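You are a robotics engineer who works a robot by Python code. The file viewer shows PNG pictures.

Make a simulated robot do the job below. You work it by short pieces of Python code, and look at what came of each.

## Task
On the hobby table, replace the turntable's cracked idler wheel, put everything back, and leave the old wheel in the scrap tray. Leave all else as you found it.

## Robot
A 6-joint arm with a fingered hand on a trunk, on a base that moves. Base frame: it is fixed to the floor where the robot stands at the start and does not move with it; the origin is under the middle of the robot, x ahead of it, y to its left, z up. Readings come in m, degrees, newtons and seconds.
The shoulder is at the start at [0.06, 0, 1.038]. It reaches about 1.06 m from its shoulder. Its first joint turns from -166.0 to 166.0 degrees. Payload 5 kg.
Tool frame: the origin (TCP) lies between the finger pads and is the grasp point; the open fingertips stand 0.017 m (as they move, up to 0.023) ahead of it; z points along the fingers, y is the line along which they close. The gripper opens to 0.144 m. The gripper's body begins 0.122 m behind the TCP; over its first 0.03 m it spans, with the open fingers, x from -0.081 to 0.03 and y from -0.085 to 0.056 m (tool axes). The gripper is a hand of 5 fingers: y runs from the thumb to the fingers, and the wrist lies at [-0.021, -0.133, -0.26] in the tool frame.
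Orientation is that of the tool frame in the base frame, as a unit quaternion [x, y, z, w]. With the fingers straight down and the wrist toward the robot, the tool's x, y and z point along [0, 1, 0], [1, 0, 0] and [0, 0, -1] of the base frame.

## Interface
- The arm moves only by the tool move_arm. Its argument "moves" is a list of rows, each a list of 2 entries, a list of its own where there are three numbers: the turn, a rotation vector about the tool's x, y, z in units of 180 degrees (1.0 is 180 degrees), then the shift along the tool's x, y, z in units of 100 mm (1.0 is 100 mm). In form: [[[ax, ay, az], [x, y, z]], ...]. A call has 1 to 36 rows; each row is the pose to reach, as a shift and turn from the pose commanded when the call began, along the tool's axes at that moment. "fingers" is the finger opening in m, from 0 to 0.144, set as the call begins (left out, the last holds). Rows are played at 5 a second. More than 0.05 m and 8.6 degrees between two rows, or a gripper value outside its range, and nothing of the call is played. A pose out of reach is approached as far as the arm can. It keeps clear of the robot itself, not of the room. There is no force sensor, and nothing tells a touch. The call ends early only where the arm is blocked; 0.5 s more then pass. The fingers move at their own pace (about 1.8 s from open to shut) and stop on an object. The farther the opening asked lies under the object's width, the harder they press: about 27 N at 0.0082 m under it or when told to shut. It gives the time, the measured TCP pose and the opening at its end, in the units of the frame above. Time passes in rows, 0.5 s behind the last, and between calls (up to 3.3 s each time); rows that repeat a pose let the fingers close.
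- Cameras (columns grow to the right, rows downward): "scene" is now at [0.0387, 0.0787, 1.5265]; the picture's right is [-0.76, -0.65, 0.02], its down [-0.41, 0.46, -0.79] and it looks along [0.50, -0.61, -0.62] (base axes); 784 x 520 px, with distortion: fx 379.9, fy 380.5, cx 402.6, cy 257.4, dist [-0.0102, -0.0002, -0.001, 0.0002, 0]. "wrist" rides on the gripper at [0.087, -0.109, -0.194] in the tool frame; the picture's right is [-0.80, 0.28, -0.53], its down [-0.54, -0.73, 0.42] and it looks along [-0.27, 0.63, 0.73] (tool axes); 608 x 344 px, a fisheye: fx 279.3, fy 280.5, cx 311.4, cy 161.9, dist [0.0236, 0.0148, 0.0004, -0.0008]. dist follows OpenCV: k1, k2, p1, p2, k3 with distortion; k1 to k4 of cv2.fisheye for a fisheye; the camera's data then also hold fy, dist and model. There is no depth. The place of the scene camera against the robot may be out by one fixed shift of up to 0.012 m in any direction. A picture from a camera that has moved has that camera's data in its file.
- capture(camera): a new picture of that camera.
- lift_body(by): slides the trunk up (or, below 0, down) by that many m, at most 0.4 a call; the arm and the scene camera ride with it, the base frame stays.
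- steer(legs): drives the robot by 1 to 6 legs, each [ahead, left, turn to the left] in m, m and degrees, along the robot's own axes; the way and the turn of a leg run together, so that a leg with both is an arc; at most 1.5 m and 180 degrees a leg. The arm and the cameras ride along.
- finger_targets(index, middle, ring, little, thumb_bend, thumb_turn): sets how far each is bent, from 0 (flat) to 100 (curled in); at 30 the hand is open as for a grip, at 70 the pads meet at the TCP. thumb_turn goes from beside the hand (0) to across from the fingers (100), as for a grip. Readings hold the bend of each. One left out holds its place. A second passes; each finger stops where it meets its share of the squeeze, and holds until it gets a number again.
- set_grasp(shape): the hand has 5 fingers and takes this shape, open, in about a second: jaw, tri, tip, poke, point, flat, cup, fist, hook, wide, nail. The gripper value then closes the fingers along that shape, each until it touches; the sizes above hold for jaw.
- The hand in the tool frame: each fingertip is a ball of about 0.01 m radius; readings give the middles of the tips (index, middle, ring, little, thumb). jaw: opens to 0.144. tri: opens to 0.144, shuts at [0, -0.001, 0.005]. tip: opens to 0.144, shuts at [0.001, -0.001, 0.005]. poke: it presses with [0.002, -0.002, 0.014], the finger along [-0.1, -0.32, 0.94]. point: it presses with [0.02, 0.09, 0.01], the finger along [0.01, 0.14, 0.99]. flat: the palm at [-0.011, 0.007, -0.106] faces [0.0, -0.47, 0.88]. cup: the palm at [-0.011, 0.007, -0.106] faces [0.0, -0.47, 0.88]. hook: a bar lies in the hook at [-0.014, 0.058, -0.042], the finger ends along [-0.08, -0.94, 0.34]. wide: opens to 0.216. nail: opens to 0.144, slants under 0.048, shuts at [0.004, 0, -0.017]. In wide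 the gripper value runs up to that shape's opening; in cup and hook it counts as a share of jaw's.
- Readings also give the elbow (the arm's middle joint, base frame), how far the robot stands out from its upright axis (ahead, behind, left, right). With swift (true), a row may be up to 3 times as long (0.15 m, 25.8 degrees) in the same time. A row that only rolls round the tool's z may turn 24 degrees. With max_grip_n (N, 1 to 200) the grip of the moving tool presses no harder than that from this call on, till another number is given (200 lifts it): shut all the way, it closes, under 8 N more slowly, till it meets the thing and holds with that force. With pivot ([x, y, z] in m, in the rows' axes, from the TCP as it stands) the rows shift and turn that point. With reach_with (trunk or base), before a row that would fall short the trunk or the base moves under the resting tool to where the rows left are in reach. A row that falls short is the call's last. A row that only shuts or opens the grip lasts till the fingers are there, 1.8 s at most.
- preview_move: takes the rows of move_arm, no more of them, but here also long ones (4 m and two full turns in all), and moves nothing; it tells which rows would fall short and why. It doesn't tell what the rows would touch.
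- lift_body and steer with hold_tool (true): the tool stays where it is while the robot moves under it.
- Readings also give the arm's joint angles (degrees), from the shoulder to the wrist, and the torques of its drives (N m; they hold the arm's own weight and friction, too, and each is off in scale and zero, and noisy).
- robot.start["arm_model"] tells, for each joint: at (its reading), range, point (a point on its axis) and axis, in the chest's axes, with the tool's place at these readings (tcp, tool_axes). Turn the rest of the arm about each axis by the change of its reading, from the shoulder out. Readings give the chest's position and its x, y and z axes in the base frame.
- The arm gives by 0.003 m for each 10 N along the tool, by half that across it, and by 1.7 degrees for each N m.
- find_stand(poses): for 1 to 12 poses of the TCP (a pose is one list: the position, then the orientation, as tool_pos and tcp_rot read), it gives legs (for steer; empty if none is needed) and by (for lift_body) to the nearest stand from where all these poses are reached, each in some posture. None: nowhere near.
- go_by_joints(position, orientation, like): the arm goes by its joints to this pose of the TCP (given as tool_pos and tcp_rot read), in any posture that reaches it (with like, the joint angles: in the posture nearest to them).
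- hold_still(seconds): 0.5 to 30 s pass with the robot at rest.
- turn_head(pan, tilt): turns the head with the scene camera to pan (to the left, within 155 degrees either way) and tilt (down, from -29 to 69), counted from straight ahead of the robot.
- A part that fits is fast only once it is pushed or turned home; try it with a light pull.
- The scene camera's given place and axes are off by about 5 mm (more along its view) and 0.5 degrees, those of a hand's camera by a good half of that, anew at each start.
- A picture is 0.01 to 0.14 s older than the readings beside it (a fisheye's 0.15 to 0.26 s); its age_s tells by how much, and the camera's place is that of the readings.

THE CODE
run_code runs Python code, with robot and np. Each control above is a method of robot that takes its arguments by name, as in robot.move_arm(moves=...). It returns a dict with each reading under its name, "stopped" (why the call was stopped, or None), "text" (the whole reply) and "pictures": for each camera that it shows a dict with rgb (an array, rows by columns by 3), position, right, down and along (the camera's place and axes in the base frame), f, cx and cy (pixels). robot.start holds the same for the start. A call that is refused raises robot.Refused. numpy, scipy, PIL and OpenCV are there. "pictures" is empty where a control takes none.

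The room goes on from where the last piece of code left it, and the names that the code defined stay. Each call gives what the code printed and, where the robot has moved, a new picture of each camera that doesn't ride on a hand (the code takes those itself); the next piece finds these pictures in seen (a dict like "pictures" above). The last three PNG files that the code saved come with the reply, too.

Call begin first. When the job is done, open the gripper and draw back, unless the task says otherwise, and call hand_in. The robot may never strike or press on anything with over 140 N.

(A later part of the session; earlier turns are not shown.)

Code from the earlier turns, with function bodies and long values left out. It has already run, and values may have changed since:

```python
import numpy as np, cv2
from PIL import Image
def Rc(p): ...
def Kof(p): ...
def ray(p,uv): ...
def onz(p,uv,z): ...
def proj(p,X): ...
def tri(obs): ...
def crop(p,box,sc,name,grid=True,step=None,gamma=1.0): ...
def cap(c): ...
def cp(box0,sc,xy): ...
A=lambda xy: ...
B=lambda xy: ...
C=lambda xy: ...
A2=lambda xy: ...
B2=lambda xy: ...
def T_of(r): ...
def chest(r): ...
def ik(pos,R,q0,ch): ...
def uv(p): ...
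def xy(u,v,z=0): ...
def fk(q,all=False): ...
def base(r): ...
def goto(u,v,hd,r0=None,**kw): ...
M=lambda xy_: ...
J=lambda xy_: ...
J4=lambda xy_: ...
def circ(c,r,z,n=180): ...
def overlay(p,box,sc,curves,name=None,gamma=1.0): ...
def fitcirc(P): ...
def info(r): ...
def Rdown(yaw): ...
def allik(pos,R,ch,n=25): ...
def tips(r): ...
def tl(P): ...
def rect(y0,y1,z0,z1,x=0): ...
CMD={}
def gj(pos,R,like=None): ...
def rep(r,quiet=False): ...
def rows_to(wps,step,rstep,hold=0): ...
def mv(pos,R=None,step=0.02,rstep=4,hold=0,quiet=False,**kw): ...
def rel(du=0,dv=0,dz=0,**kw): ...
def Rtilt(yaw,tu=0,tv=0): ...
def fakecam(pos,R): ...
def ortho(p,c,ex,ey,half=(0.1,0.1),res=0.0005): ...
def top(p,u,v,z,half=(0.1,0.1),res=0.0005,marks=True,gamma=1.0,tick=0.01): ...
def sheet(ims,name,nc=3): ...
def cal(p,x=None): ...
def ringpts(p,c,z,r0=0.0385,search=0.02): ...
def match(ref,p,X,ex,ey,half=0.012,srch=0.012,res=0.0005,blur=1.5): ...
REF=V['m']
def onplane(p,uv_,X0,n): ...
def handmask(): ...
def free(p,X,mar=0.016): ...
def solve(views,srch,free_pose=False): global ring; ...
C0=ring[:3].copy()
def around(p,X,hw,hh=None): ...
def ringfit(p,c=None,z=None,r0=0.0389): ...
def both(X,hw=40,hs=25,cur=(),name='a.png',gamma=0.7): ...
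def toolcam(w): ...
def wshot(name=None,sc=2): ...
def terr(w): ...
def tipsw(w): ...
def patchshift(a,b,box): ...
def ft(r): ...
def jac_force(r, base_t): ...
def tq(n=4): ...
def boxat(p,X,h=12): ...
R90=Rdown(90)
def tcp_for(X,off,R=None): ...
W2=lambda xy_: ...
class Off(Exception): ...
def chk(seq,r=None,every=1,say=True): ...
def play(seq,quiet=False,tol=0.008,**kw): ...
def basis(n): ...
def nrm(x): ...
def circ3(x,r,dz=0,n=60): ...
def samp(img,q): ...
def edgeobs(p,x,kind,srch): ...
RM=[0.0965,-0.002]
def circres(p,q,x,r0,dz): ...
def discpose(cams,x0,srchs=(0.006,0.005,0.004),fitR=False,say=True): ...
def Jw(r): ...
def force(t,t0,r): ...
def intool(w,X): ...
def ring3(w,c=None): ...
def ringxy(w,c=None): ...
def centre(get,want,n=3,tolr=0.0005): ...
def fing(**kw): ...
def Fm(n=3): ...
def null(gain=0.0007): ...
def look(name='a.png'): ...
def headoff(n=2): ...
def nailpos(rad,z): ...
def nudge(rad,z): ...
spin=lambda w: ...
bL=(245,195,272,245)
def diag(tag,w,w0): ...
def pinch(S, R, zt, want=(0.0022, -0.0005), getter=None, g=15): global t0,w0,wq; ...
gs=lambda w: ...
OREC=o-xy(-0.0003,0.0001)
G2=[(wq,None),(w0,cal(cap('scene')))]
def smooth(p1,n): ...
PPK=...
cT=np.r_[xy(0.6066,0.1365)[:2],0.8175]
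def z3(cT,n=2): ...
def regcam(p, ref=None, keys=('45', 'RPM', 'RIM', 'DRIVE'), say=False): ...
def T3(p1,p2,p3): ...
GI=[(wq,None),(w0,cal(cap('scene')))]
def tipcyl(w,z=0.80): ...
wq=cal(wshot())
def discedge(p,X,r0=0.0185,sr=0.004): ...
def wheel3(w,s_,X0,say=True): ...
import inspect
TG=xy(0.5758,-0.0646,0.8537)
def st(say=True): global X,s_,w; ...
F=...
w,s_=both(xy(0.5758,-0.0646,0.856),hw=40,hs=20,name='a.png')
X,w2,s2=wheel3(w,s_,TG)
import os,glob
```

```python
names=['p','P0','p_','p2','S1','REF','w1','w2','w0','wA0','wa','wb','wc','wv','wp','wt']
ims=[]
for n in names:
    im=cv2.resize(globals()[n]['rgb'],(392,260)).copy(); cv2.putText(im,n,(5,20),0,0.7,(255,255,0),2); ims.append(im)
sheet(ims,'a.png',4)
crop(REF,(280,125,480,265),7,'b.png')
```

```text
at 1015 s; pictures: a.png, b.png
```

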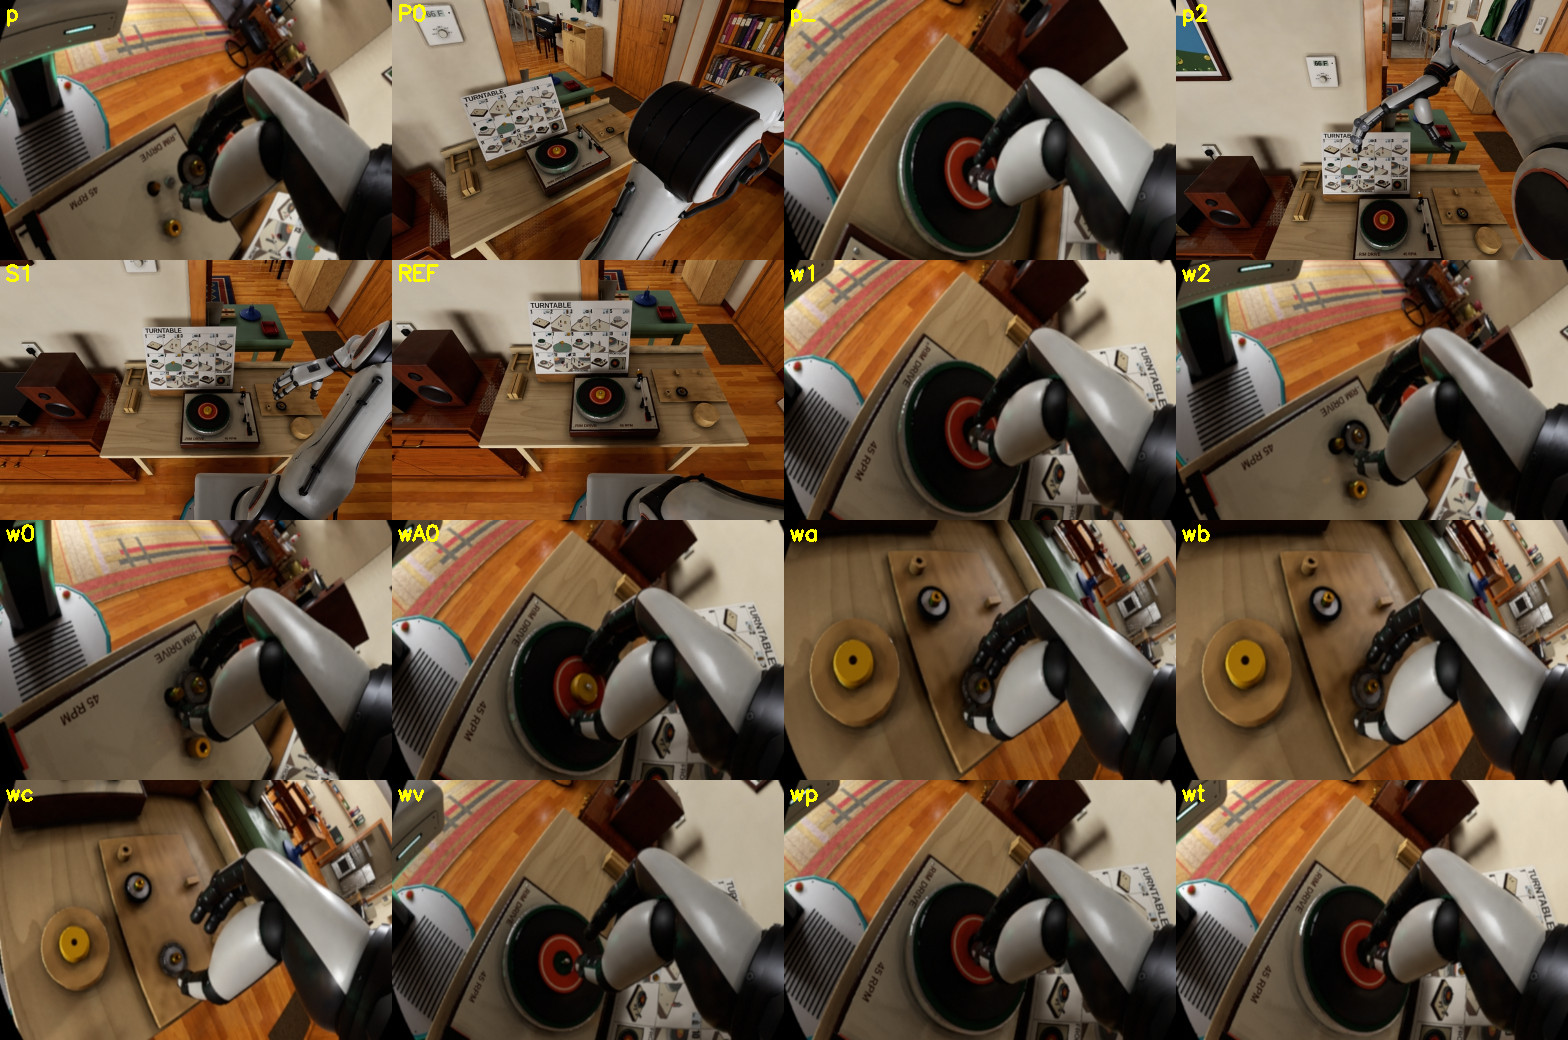

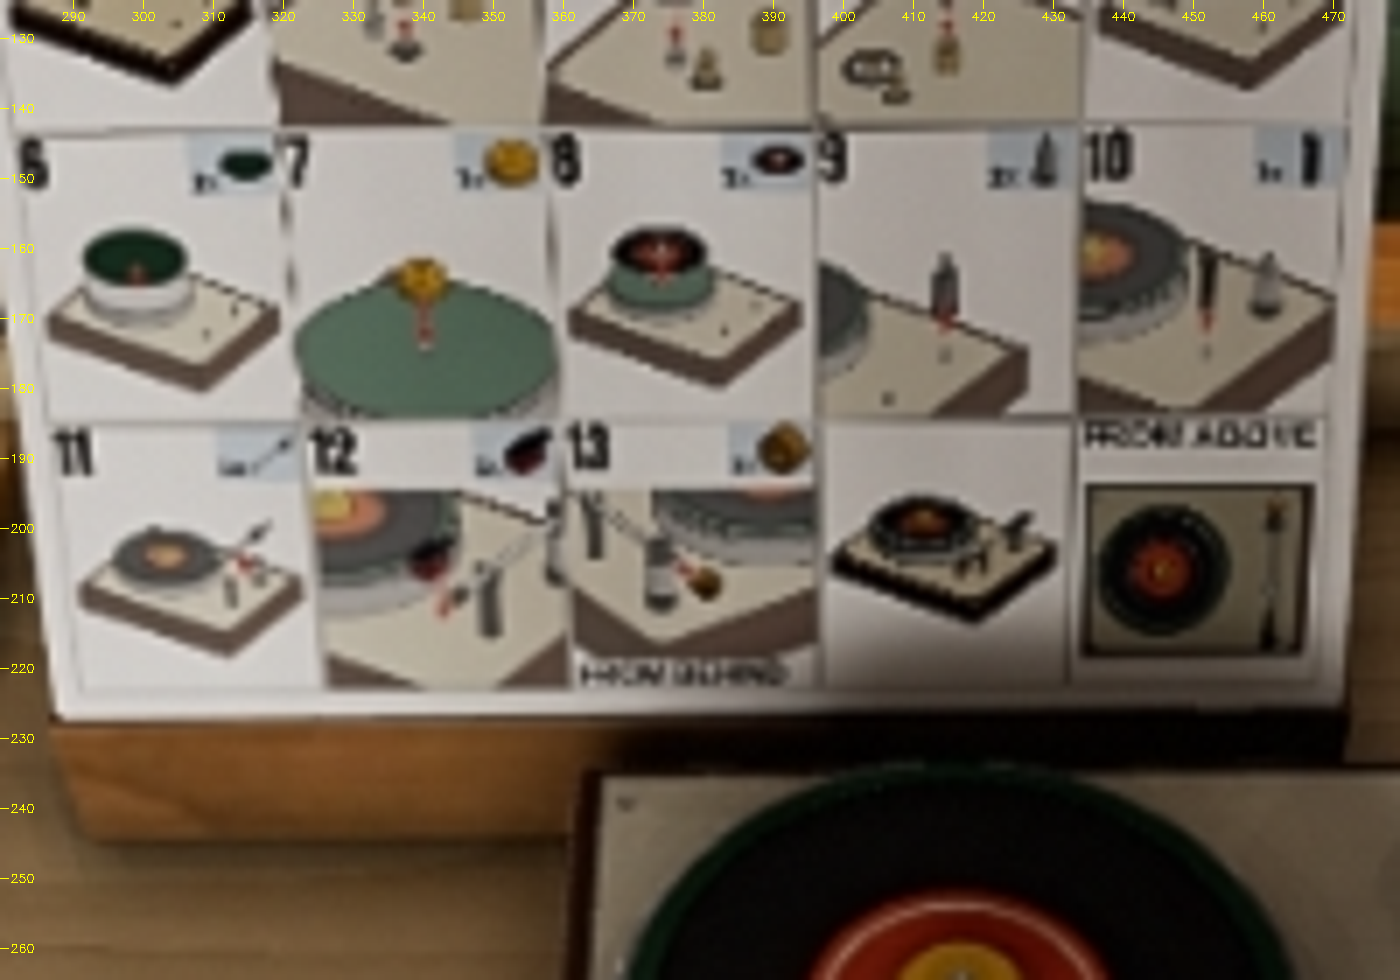

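```python
print(RM, uv(cT), uv(PPK), OREC)
mv(xy(0.59,0.0,0.965),R90,quiet=True)
robot.set_grasp(shape='tip')
r=mv(xy(0.607,0.137,0.93),R90,fingers=0.008,quiet=True)
r=mv(xy(0.607,0.137,0.885),R90,hold=2)
w,s_=both(xy(0.6066,0.1365,0.817),hw=90,hs=60,name='a.png')
```

```text
[0.0965, -0.002] [0.6066 0.1365 0.8175] [0.607 0.137 0.955] [ 0.0005 -0.0013  0.    ]
t 1021.9 uv [0.6072 0.1371 0.883 ] err mm [ 0.2  0.1 -2. ] deg [ 0.11  0.02 -0.14] w 0.0068 stop None q [-31.7, 28.1, 0.0, 116.2, 58.0, 39.0, -126.4]
at 1022 s; pictures: scene, a.png
```

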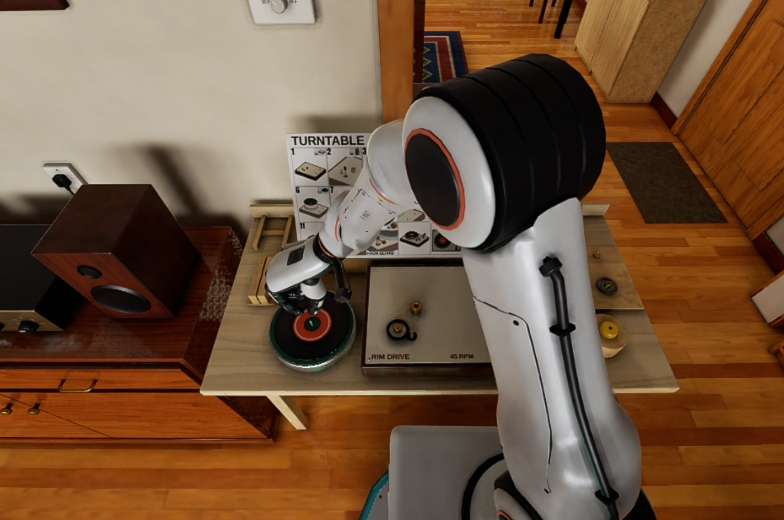

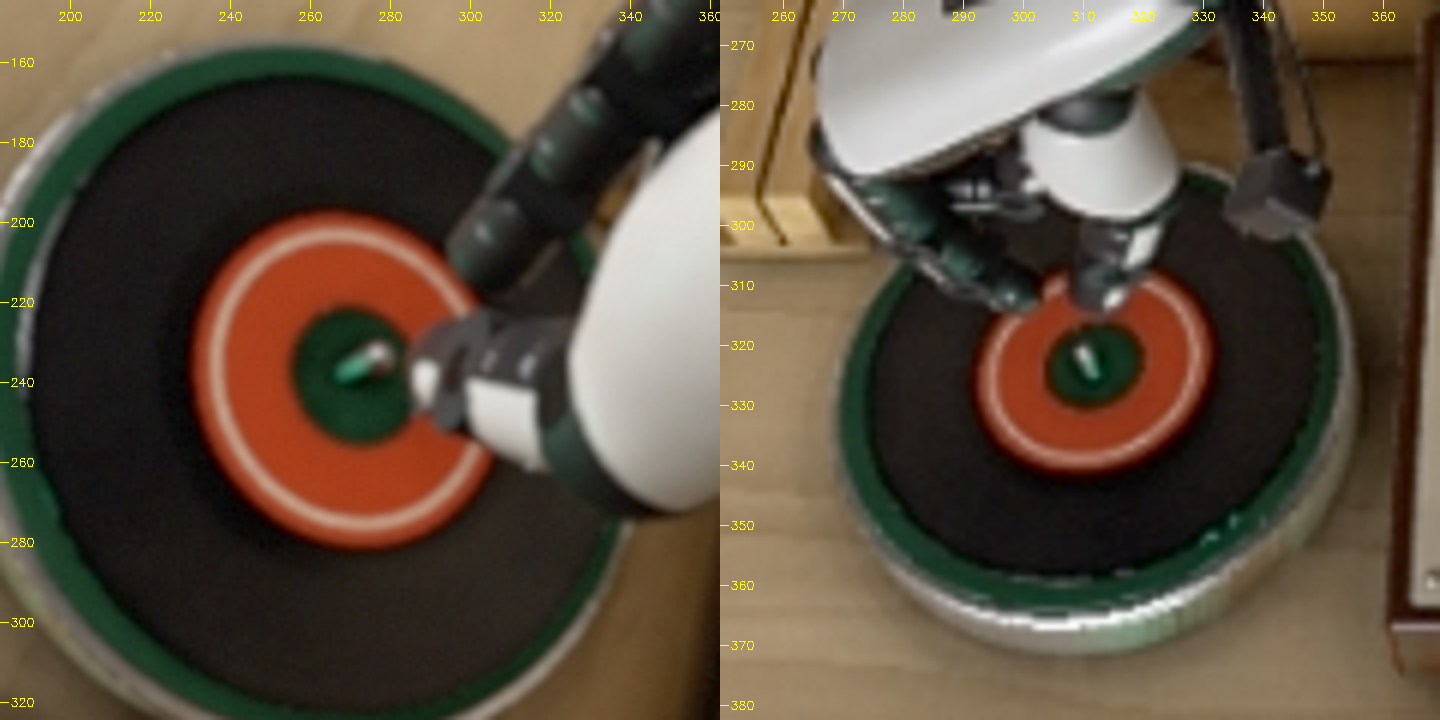

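```python
cW=ring3(w,cT); cS=ringxy(s_,cT); print(uv(cW),uv(cS),uv(ringxy(w,cT)))
def axis(c,off): 
    b=c-off
    return [np.array([b+np.array([0,0,h]) for h in np.linspace(-0.002,0.0175,8)]),circ(b,0.0035,c[2]-0.002,17),circ(b,0.0035,c[2]+0.014,17),circ(c,0.019,c[2],49)]
a=overlay(w,around(w,cW,24),15,axis(cW,OREC),gamma=0.7); b=overlay(s_,around(s_,cS,12),30,axis(cS,OREC),gamma=0.7)
Image.fromarray(np.hstack([a,b])).save('a.png')
for cam,c in ((w,cW),(s_,cS)):
    x=np.r_[c,0,0]
    q=edgeobs(cam,x,'mat',0.006); cc,rr=fitcirc(onz(cam,q,c[2]-0.002)); print(len(q),'mat',uv(cc),rr,'rec-mat',uv(c[:2]-cc)*1000)
print(uv(OREC)*1000)
```

```text
[0.6066 0.1337 0.8153] [0.6067 0.1337 0.8175] [0.6059 0.1328 0.8175]
64 mat [0.6048 0.1346] 0.09540556596013375 rec-mat [ 1.7666 -0.95  ]
51 mat [0.6038 0.1345] 0.09555884371057732 rec-mat [ 2.8183 -0.7883]
[ 0.8983 -1.0738  0.    ]
at 1022 s; pictures: a.png
```

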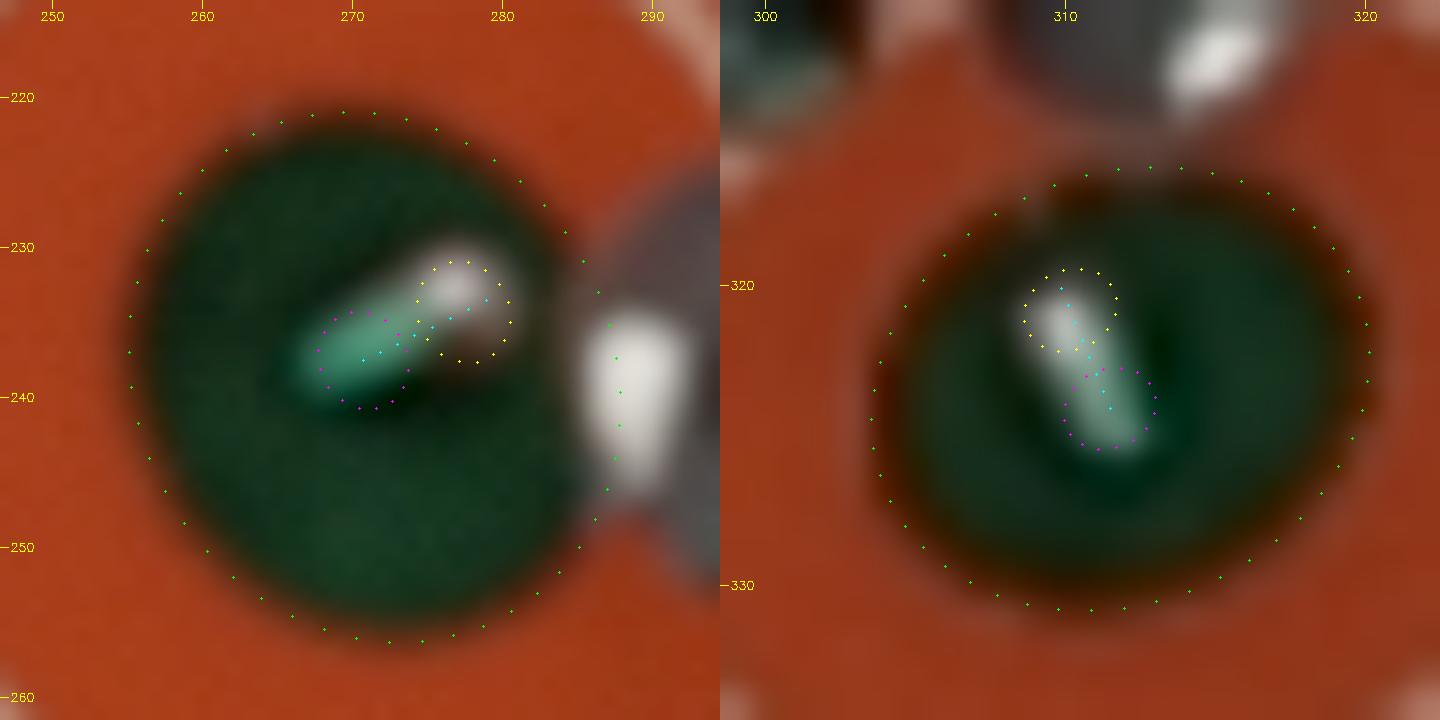

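```python
OREC2=xy(0.0012,-0.0011,0.0)
cT=np.r_[cW[:2],0.8165]
S=cT-OREC2
getT=lambda w: ring3(w,cT)-OREC2
pT=pinch(S,R90,(0.0175,0.016,0.0147),want=(0.0013,-0.0005),getter=getT)
print(uv(CMD['p']))
ims=[crop(wq,(260,170,360,270),7,None,gamma=0.7),crop(G2[0][0],(260,170,360,270),7,None,gamma=0.7)]
sheet(ims,'a.png',2)
print('golden in tool',[ (intool(g[0],ring3(cal(g[0]) if 0 else g[0],np.r_[C0[:2],C0[2]+dz])-OREC)*1000).round(1) for g,dz in zip(G2,(0,0.005,0.012))])
```

```text
in tool [ 1.9979  0.3016 20.4216]
0.0175 [ 0.5  0.9 -0.4] [1.5, 13.0, 6.1] [-0.4, -15.3, 3.6] [ 1.6996  0.0812 15.6742]
0.016 [0.5 0.8 2.3] [1.1, 13.8, 5.7] [0.9, -15.0, 4.0] [ 1.9002 -0.3225 15.5039]
0.0147 [0.3 0.6 3.3] [1.3, 13.5, 4.4] [0.9, -15.0, 4.0] [ 1.5576  0.2452 16.7981]
[0.606  0.1361 0.8312]
golden in tool [array([ 1.2, -0.3, 15. ]), array([ 1.3, -0.5, 15.2]), array([ 1.6, -0.8, 16. ])]
at 1034 s; pictures: scene, a.png
```

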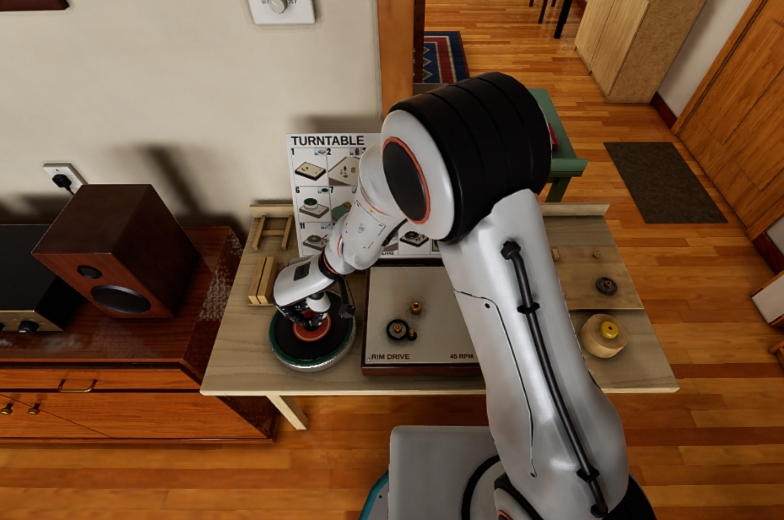

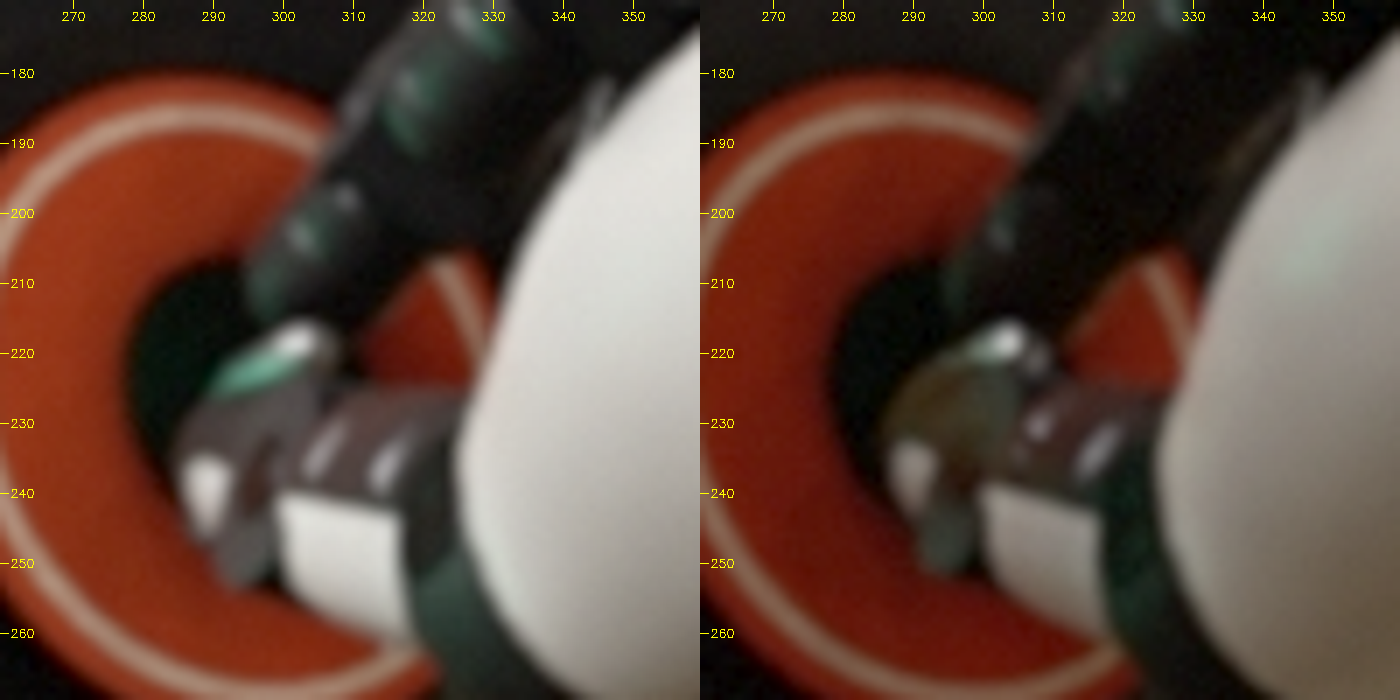

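```python
r=mv(CMD['p'],hold=6,fingers=0.0,max_grip_n=15.5,quiet=True); print(r['width'],ft(r))
wC=cal(wshot()); print('shift vs golden',patchshift(G2[0][0],wC,bL),patchshift(G2[0][0],wC,(292,228,322,256)), (intool(wC,getT(wC))*1000).round(1))
ims=[crop(wC,(260,170,360,270),7,None,gamma=0.7),crop(G2[0][0],(260,170,360,270),7,None,gamma=0.7)]
sheet(ims,'a.png',2)
print([ (g[0]['r']['width'],ft(g[0]['r'])) for g in G2[:3]])
```

```text
0.0005 [[3.0, 10.5, 6.4], [-11.8, -4.3, -83.0], [0.0, -11.9, 4.3]]
shift vs golden [-2.18 -0.39] [ 0.44 -3.32] [ 3.3 -0.8 15.4]
[(0.0077, [[2.8, 11.8, 4.6], [-11.9, -5.8, -77.3], [0.5, -13.1, 3.0]]), (0.0063, [[1.2, 11.1, 4.9], [-12.5, -3.0, -83.4], [0.0, -12.7, 3.2]]), (0.0061, [[1.2, 11.1, 4.9], [-12.5, -3.0, -83.4], [1.4, -13.0, 2.6]])]
at 1036 s; pictures: scene, a.png
```

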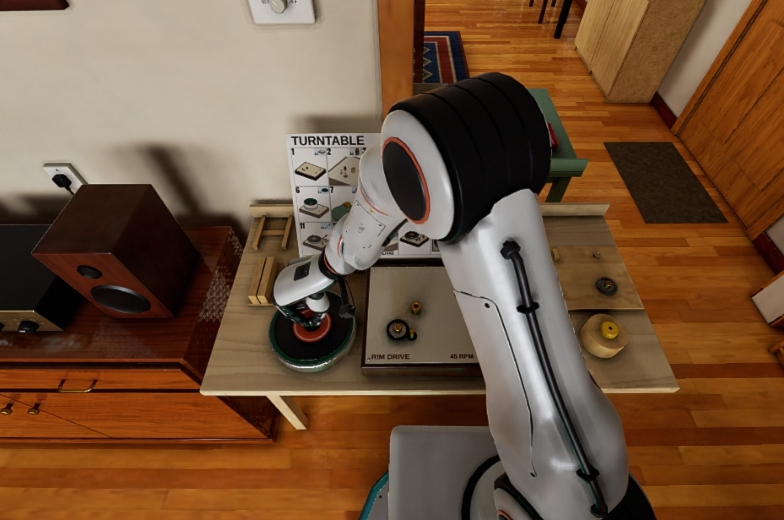

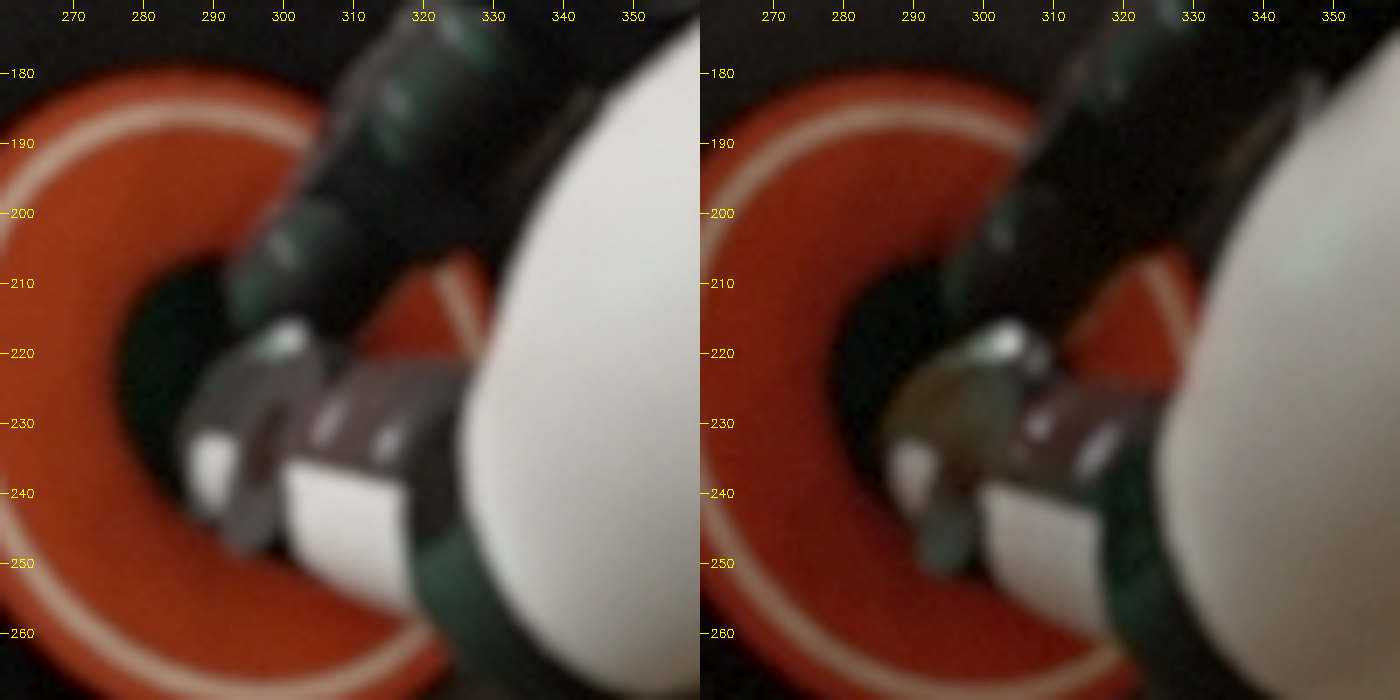

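```python
print('before closing',patchshift(G2[0][0],wq,bL), 'G2 series',[patchshift(G2[0][0],g[0],bL) for g in G2[1:]])
r=mv(CMD['p'],hold=4,fingers=0.009,quiet=True); print(r['width'])
rel(0,0,0.004,step=0.002,quiet=True)
w=cal(wshot()); print(patchshift(G2[0][0],w,bL),(intool(w,getT(w))*1000).round(1),uv(getT(w)),uv(S))
mv(CMD['p']+R90.apply([0.0012,0,0]),step=0.002,quiet=True)
w=cal(wshot()); print(patchshift(G2[0][0],w,bL),(intool(w,getT(w))*1000).round(1))
for dz in (0.002,0.0015):
    rel(0,0,-dz,step=0.002,quiet=True); F=Fm(2)
    w=cal(wshot()); print(F.round(1),patchshift(G2[0][0],w,bL),(intool(w,getT(w))*1000).round(1),ft(w['r']))
ims=[crop(w,(260,170,360,270),7,None,gamma=0.7),crop(G2[0][0],(260,170,360,270),7,None,gamma=0.7)]
sheet(ims,'a.png',2)
```

```text
before closing [-0.56 -0.12] G2 series [array([-0.24,  0.14], dtype=float32), array([-0.95,  0.64], dtype=float32), array([-1.02,  0.67], dtype=float32), array([-0.97,  0.65], dtype=float32), array([-1.01,  0.68], dtype=float32), array([-0.98,  0.74], dtype=float32), array([-1.37,  1.24], dtype=float32)]
0.0113
[-0.74  1.17] [ 1.4 -0.7 16.6] [0.6062 0.1348 0.8176] [0.6054 0.1348 0.8165]
[-0.65  0.97] [ 1.2 -0.3 17.3]
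[0.9 0.6 1.1] [0.42 1.81] [ 0.2 -0.6 16.7] [[0.7, 13.5, 6.3], [-12.6, -5.0, -66.2], [0.1, -14.8, 6.0]]
[-0.5 -1.6  6.8] [0.64 1.11] [ 0.   0.1 17.3] [[0.7, 13.5, 6.3], [-12.6, -5.0, -66.2], [0.1, -15.8, 4.5]]
at 1044 s; pictures: scene, a.png
```

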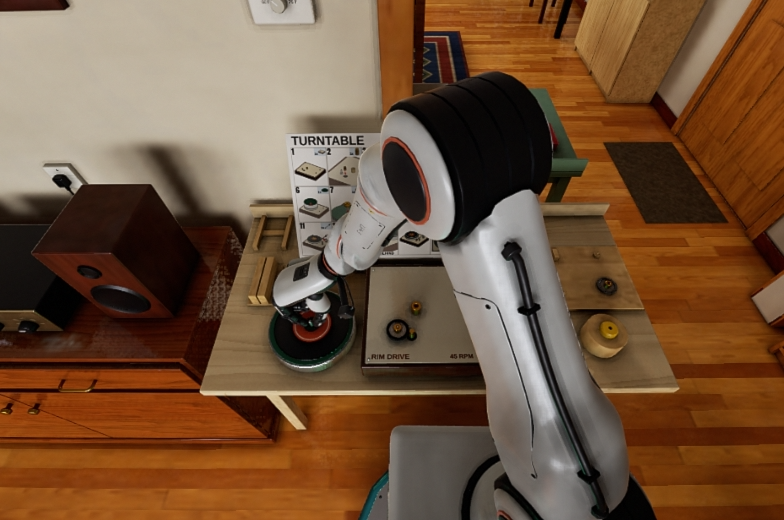

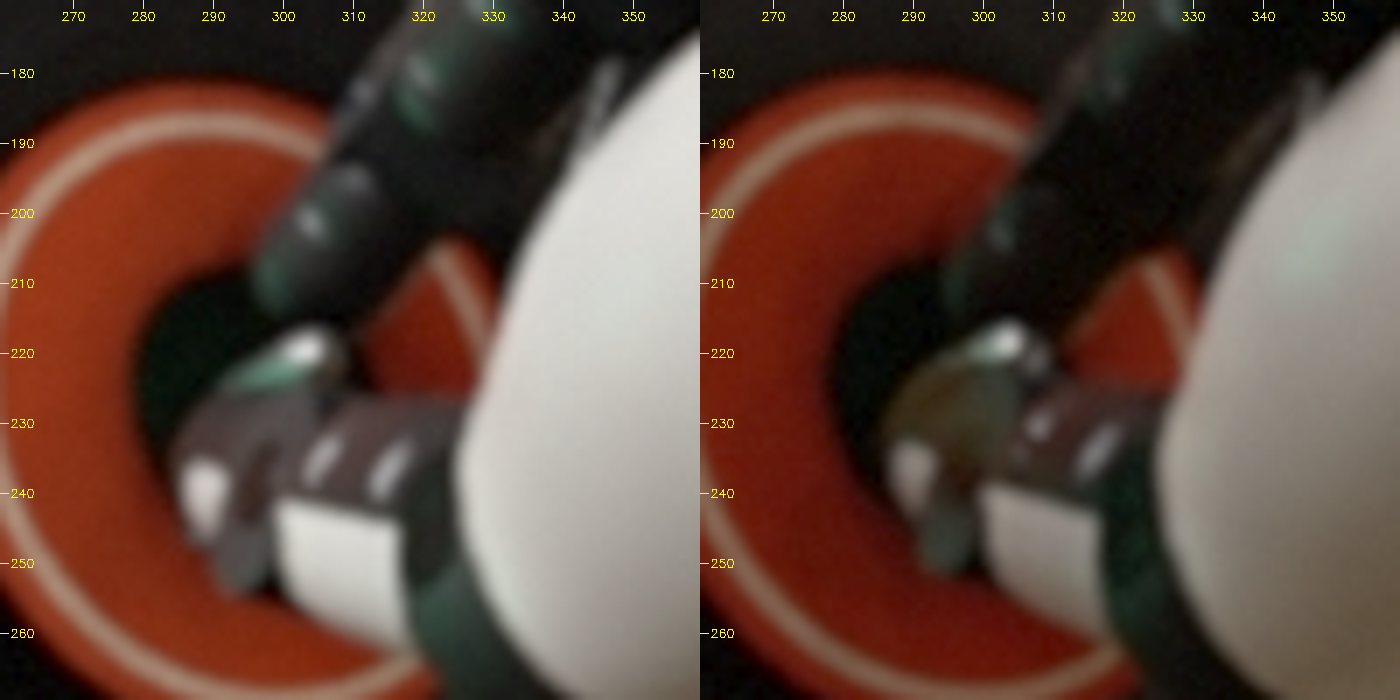

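```python
r=mv(CMD['p'],hold=6,fingers=0.0,max_grip_n=15.5,quiet=True); print(r['width'],ft(r))
wC=cal(wshot()); print('shift vs golden',patchshift(G2[0][0],wC,bL),patchshift(G2[0][0],wC,(292,228,322,256)), (intool(wC,getT(wC))*1000).round(1), Fm(2).round(1))
ims=[crop(wC,(260,170,360,270),7,None,gamma=0.7),crop(G2[0][0],(260,170,360,270),7,None,gamma=0.7)]
sheet(ims,'a.png',2)
```

```text
0.0002 [[2.0, 10.0, 6.1], [-12.4, -4.1, -82.0], [-0.1, -12.5, 2.9]]
shift vs golden [1.91 1.48] [ 0.95 -3.22] [-0.7 -0.5 15.7] [-0.7  1.2  2.4]
at 1047 s; pictures: scene, a.png
```

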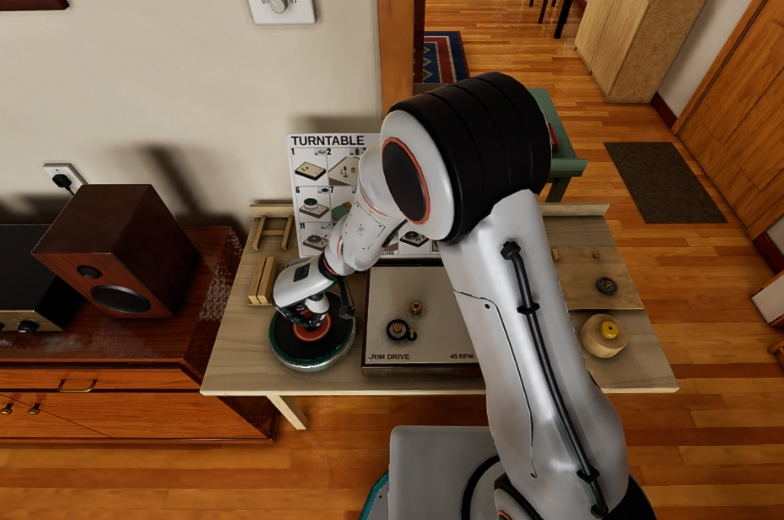

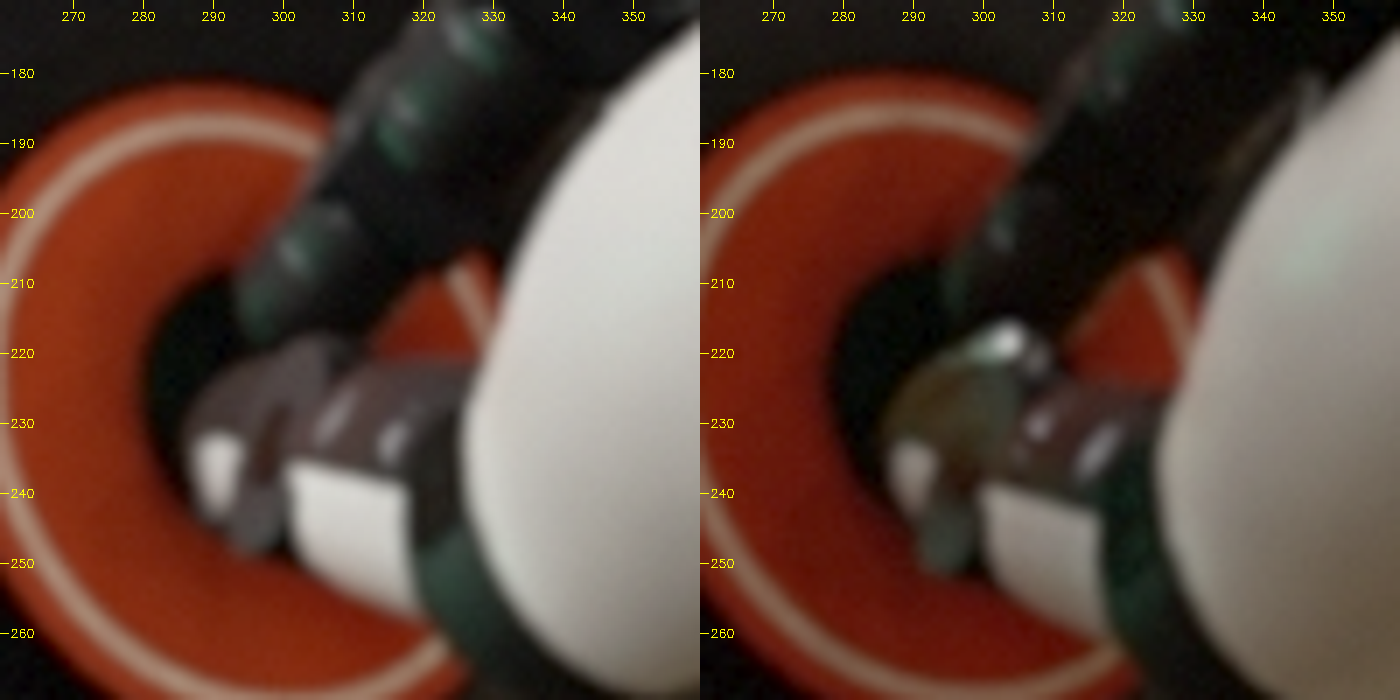

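```python
print(wC['r']['bend'],G2[1][0]['r']['bend'])
print(wC['r']['text'][:1500])
for k in range(3):
    rel(0,0,0.002,step=0.001,quiet=True); F=Fm(2)
    w=cal(wshot()); print(uv(CMD['p'])[2],uv(w['tool'][0])[2],F.round(1),patchshift(wC,w,bL),(intool(w,getT(w))*1000).round(1),w['r']['width'],ft(w['r']))
ims=[crop(w,(260,170,360,270),7,None,gamma=0.7),crop(wC,(260,170,360,270),7,None,gamma=0.7)]
sheet(ims,'a.png',2)
```

```text
[69.0, 100.0, 100.0, 100.0, 70.0, 100.0] [70.0, 100.0, 100.0, 100.0, 68.0, 100.0]
time_s: 1045.9
tool_pos: [0.6181, -0.0451, 0.8328]
tcp_rot: [0.149, 0.989, 0.002, 0.0]
width: 0.0002
shape: tip
bend: [69.0, 100.0, 100.0, 100.0, 70.0, 100.0]
fingertips: [[0.002, 0.01, 0.0061], [-0.0124, -0.0041, -0.082], [-0.0351, -0.0066, -0.092], [-0.0513, -0.0081, -0.1002], [-0.0001, -0.0125, 0.0029]]
joint angles: [-31.8, 34.6, 0.0, 115.7, 67.7, 36.9, -136.5]
joint torques: [0.09, -26.06, -1.74, -8.02, 0.56, 1.23, -0.27]
elbow: [0.368, -0.2413, 1.4295]
joints allow a turn about the tool's z of: [20.0, -70.0]
trunk travel left (down, up): [-0.57, 0.02]
robot x, y, heading: [0.0842, -0.2834, -17.0]
stands out: [0.528, 0.319, 0.444, 0.319]
chest position: [0.0874, -0.2828, 1.1596]
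chest axes: [[0.9567, -0.2912, -0.0007], [0.2912, 0.9567, -0.0013], [0.0011, 0.001, 1.0]]
head pan, tilt: [0.0, 52.1]
0.8337000000000001 0.8329703327838989 [-0.3  1.5 -1.2] [-0.59 -0.24] [-0.  -0.5 15.5] 0.0019 [[2.0, 10.0, 6.1], [-12.3, -2.4, -84.2], [-0.2, -12.8, 4.0]]
0.8357000000000001 0.8323123087378077 [ 0.4  0.5 -6.1] [-1.12 -0.17] [-0.1 -0.3 16.9] 0.0 [[3.5, 10.4, 6.5], [-12.3, -2.4, -84.2], [1.6, -11.9, 3.7]]
0.8377000000000001 0.8353317415487334 [ 0.5  1.3 -9.5] [-1.28 -0.2 ] [-0.1 -0.1 17.6] 0.0 [[3.5, 10.4, 6.5], [-12.3, -2.4, -84.2], [1.6, -11.9, 3.7]]
at 1054 s; pictures: scene, a.png
```

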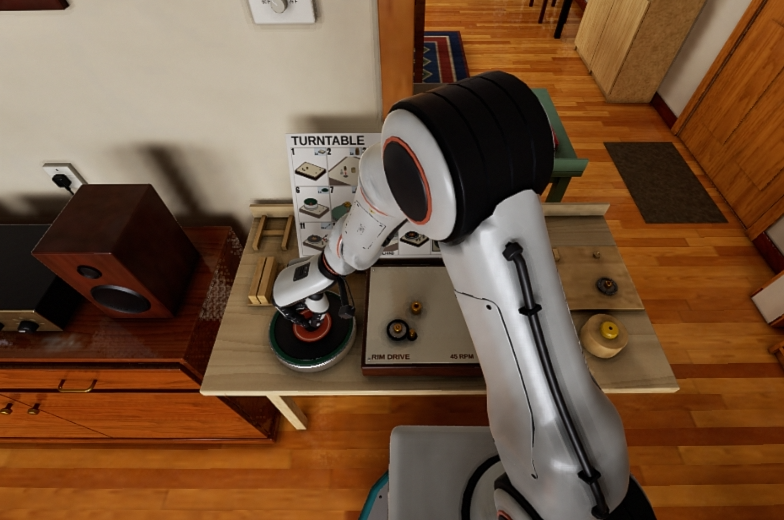

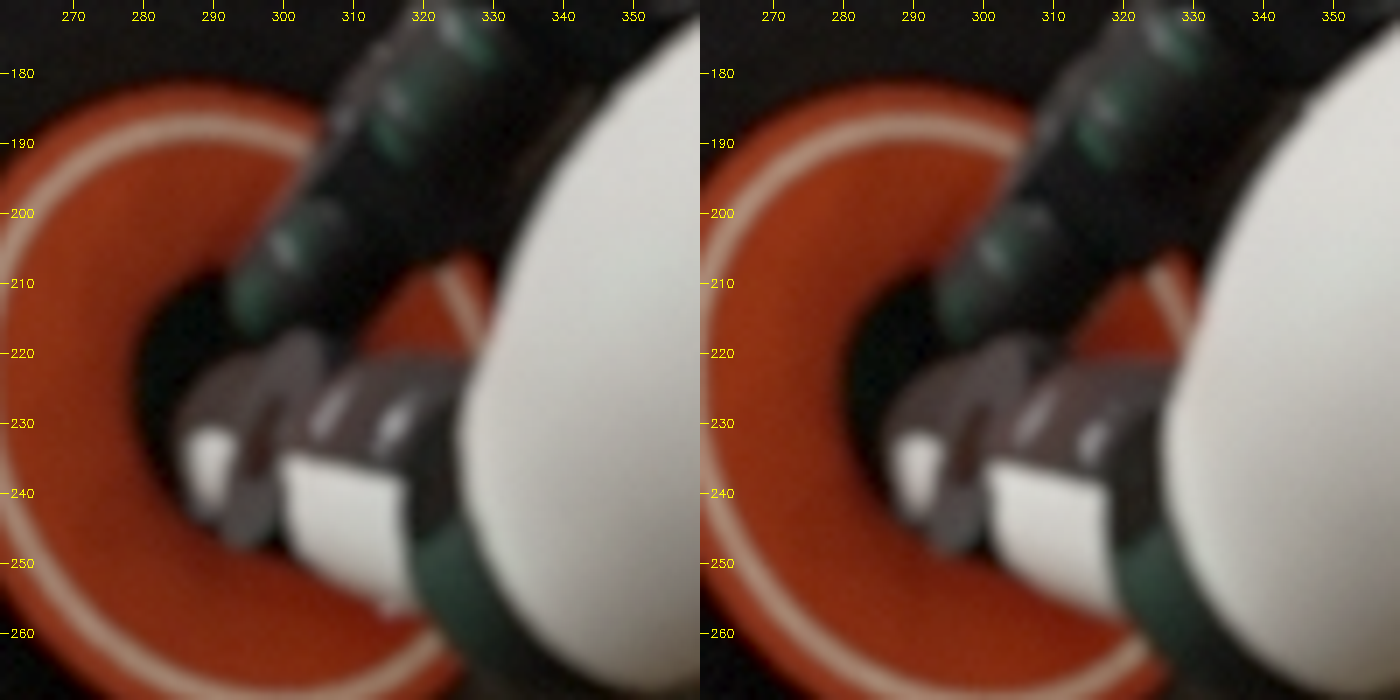

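```python
rel(0,0,0.002,step=0.001,quiet=True)
wH=cal(wshot())
for k in range(5):
    F=Fm(2); robot.hold_still(seconds=2)
    w=cal(wshot()); print(w['r']['time_s'],uv(w['tool'][0])[2].round(4),F.round(1),patchshift(wH,w,bL),patchshift(wH,w,(292,228,322,256)),(intool(w,getT(w))*1000).round(1),w['r']['width'])
s_=cal(cap('scene'))
x=discpose([w,s_],np.r_[cT+[0,0,0.004],0,0])
ims=[crop(w,(260,170,360,270),7,None,gamma=0.7),crop(s_,(285,290,335,340),14,None,gamma=0.7)]
sheet(ims,'a.png',2)
```

```text
1056.7 0.8374 [ 0.2  0.6 -8.7] [-0.27  0.  ] [-0.24 -0.24] [ 0.2 -0.3 17.1] 0.0
1060.2 0.8374 [ 0.2  0.9 -8.7] [-0.25 -0.  ] [-0.24 -0.26] [ 0.1 -0.2 17.6] 0.0
1063.8 0.8374 [ 0.2  0.8 -9.1] [-0.24  0.01] [-0.23 -0.26] [ 0.1 -0.2 17.6] 0.0
1067.4 0.8374 [ 0.1  0.7 -9. ] [-0.12  0.75] [-0.13 -0.73] [-0.3 -0.5 18. ] 0.0
1071.0 0.8374 [ 0.3  1.  -9.1] [0.42 0.75] [ 0.4  -0.32] [-0.6 -0.5 17.5] 0.0
disc [0.6081 0.1346 0.8185] lean deg (u,v) [1.7  0.97] [(63, 55), (61, 43)] med 0.35 []
at 1073 s; pictures: scene, a.png
```

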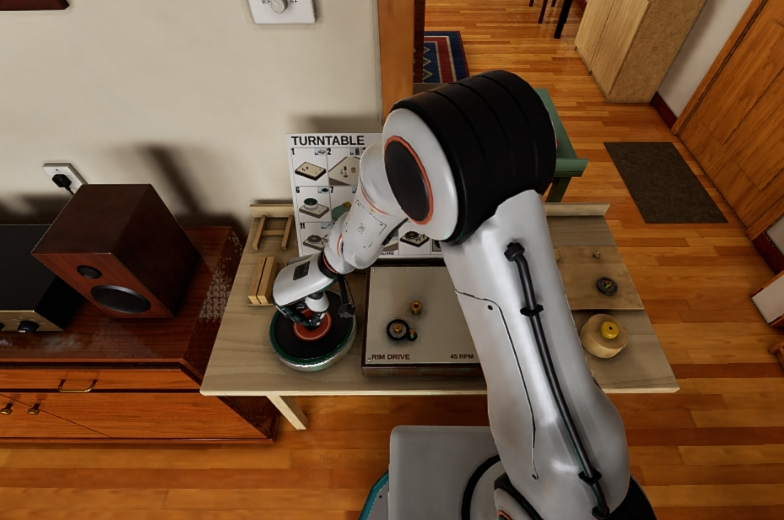

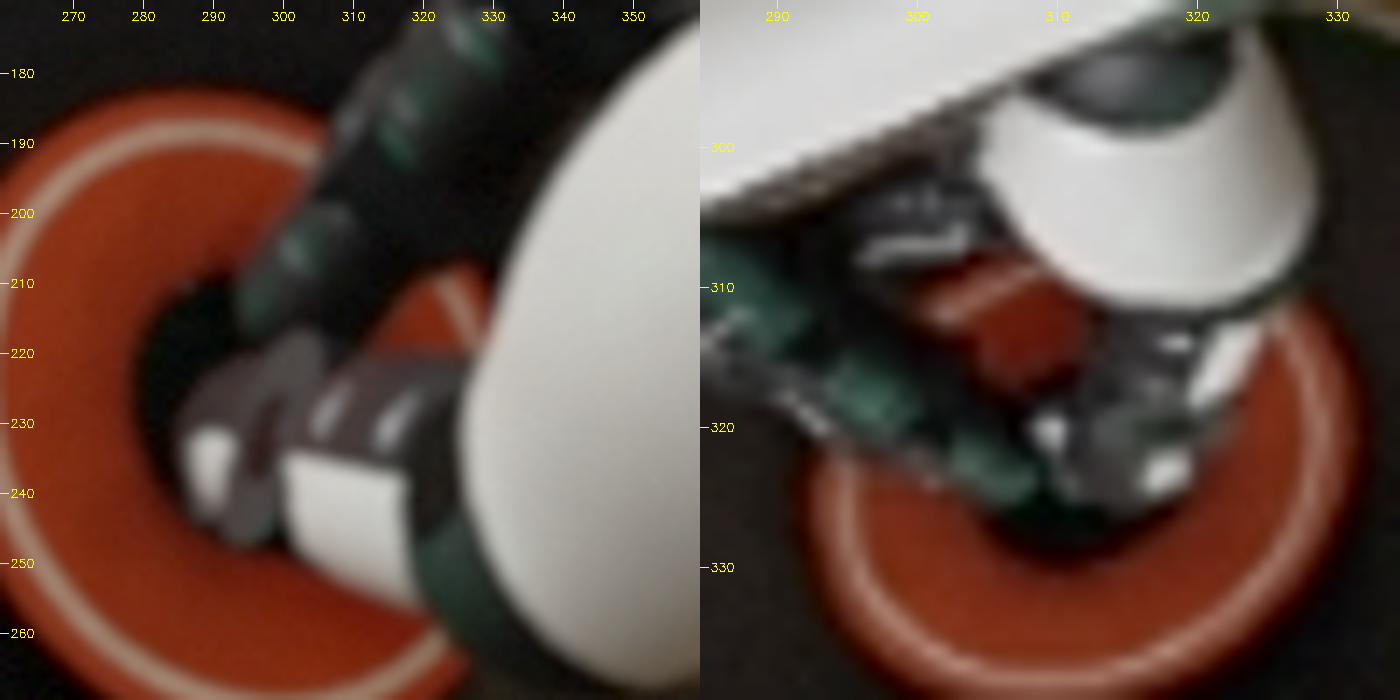

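```python
mv(np.r_[CMD['p'][:2],0.8325],step=0.001,quiet=True); print(Fm(2).round(1))
r=mv(CMD['p'],hold=4,fingers=0.008,quiet=True)
rel(0,0,0.003,step=0.002,quiet=True)
def look(tag=''):
    global w
    F=Fm(1); w=cal(wshot()); print(tag,uv(CMD['p']).round(4),F.round(1),'label',patchshift(G2[0][0],w,bL),'thumb',patchshift(G2[0][0],w,(292,228,322,256)),(intool(w,getT(w))*1000).round(1),w['r']['width'],ft(w['r'])[0],ft(w['r'])[2]); return w
look('up')
ims=[crop(w,(260,170,360,270),7,None,gamma=0.7),crop(G2[0][0],(260,170,360,270),7,None,gamma=0.7)]
sheet(ims,'a.png',2)
print([patchshift(G2[0][0],g[0],(292,228,322,256)) for g in G2[1:]])
```

```text
[-0.1  0.4  1.6]
up [0.6048 0.1361 0.8355] [ 0.2  1.5 -1.8] label [2.1  2.72] thumb [ 0.18 -1.68] [-1.9 -0.2 18.4] 0.0038 [1.6, 11.9, 5.6] [-0.2, -13.8, 3.7]
[array([-0.02, -1.1 ], dtype=float32), array([-0.04, -0.97], dtype=float32), array([-0.06, -0.94], dtype=float32), array([-0.01, -0.97], dtype=float32), array([-0.06, -0.96], dtype=float32), array([-0.12, -1.01], dtype=float32), array([-0.14, -1.46], dtype=float32)]
at 1081 s; pictures: scene, a.png
```

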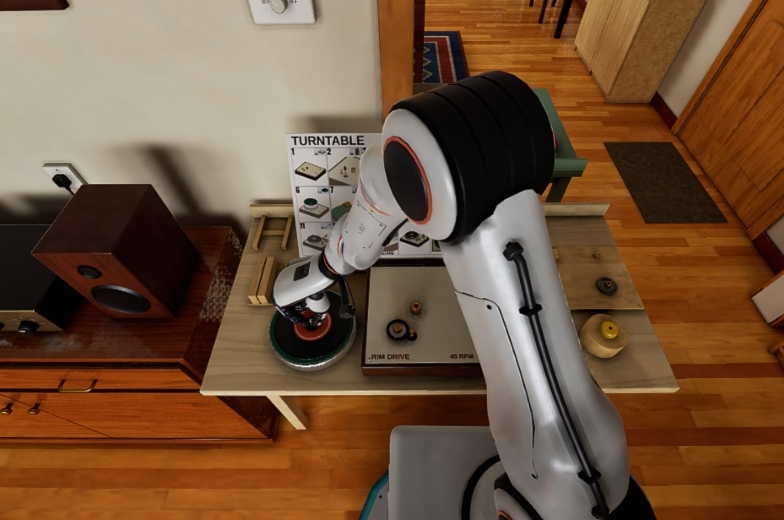

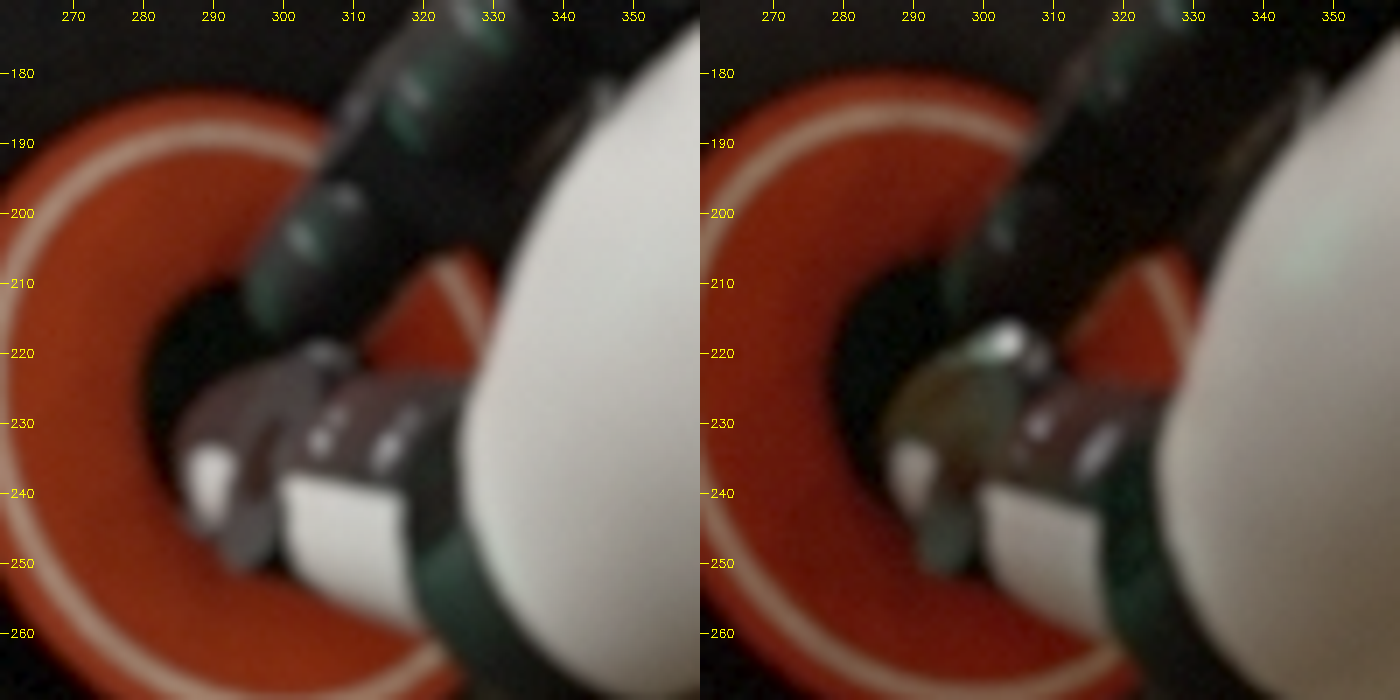

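```python
r=mv(CMD['p'],hold=3,fingers=0.016,quiet=True)
rel(0,0,0.035,step=0.006,hold=1,quiet=True)
w=cal(wshot()); s_=cal(cap('scene'))
cW=ring3(w,cT); print(uv(cW),uv(ringxy(s_,cT))); x=discpose([w,s_],np.r_[cT,0,0])
a=overlay(w,around(w,cW,24),15,axis(cW,OREC2),gamma=0.7); cS=ringxy(s_,cT); b=overlay(s_,around(s_,cS,12),30,axis(cS,OREC2),gamma=0.7)
Image.fromarray(np.hstack([a,b])).save('a.png')
```

```text
[0.6072 0.1352 0.8191] [0.6087 0.1336 0.8165]
disc [0.6075 0.1357 0.8175] lean deg (u,v) [ 1.53 -1.28] [(70, 58), (61, 44)] med 0.65 []
at 1084 s; pictures: scene, a.png
```

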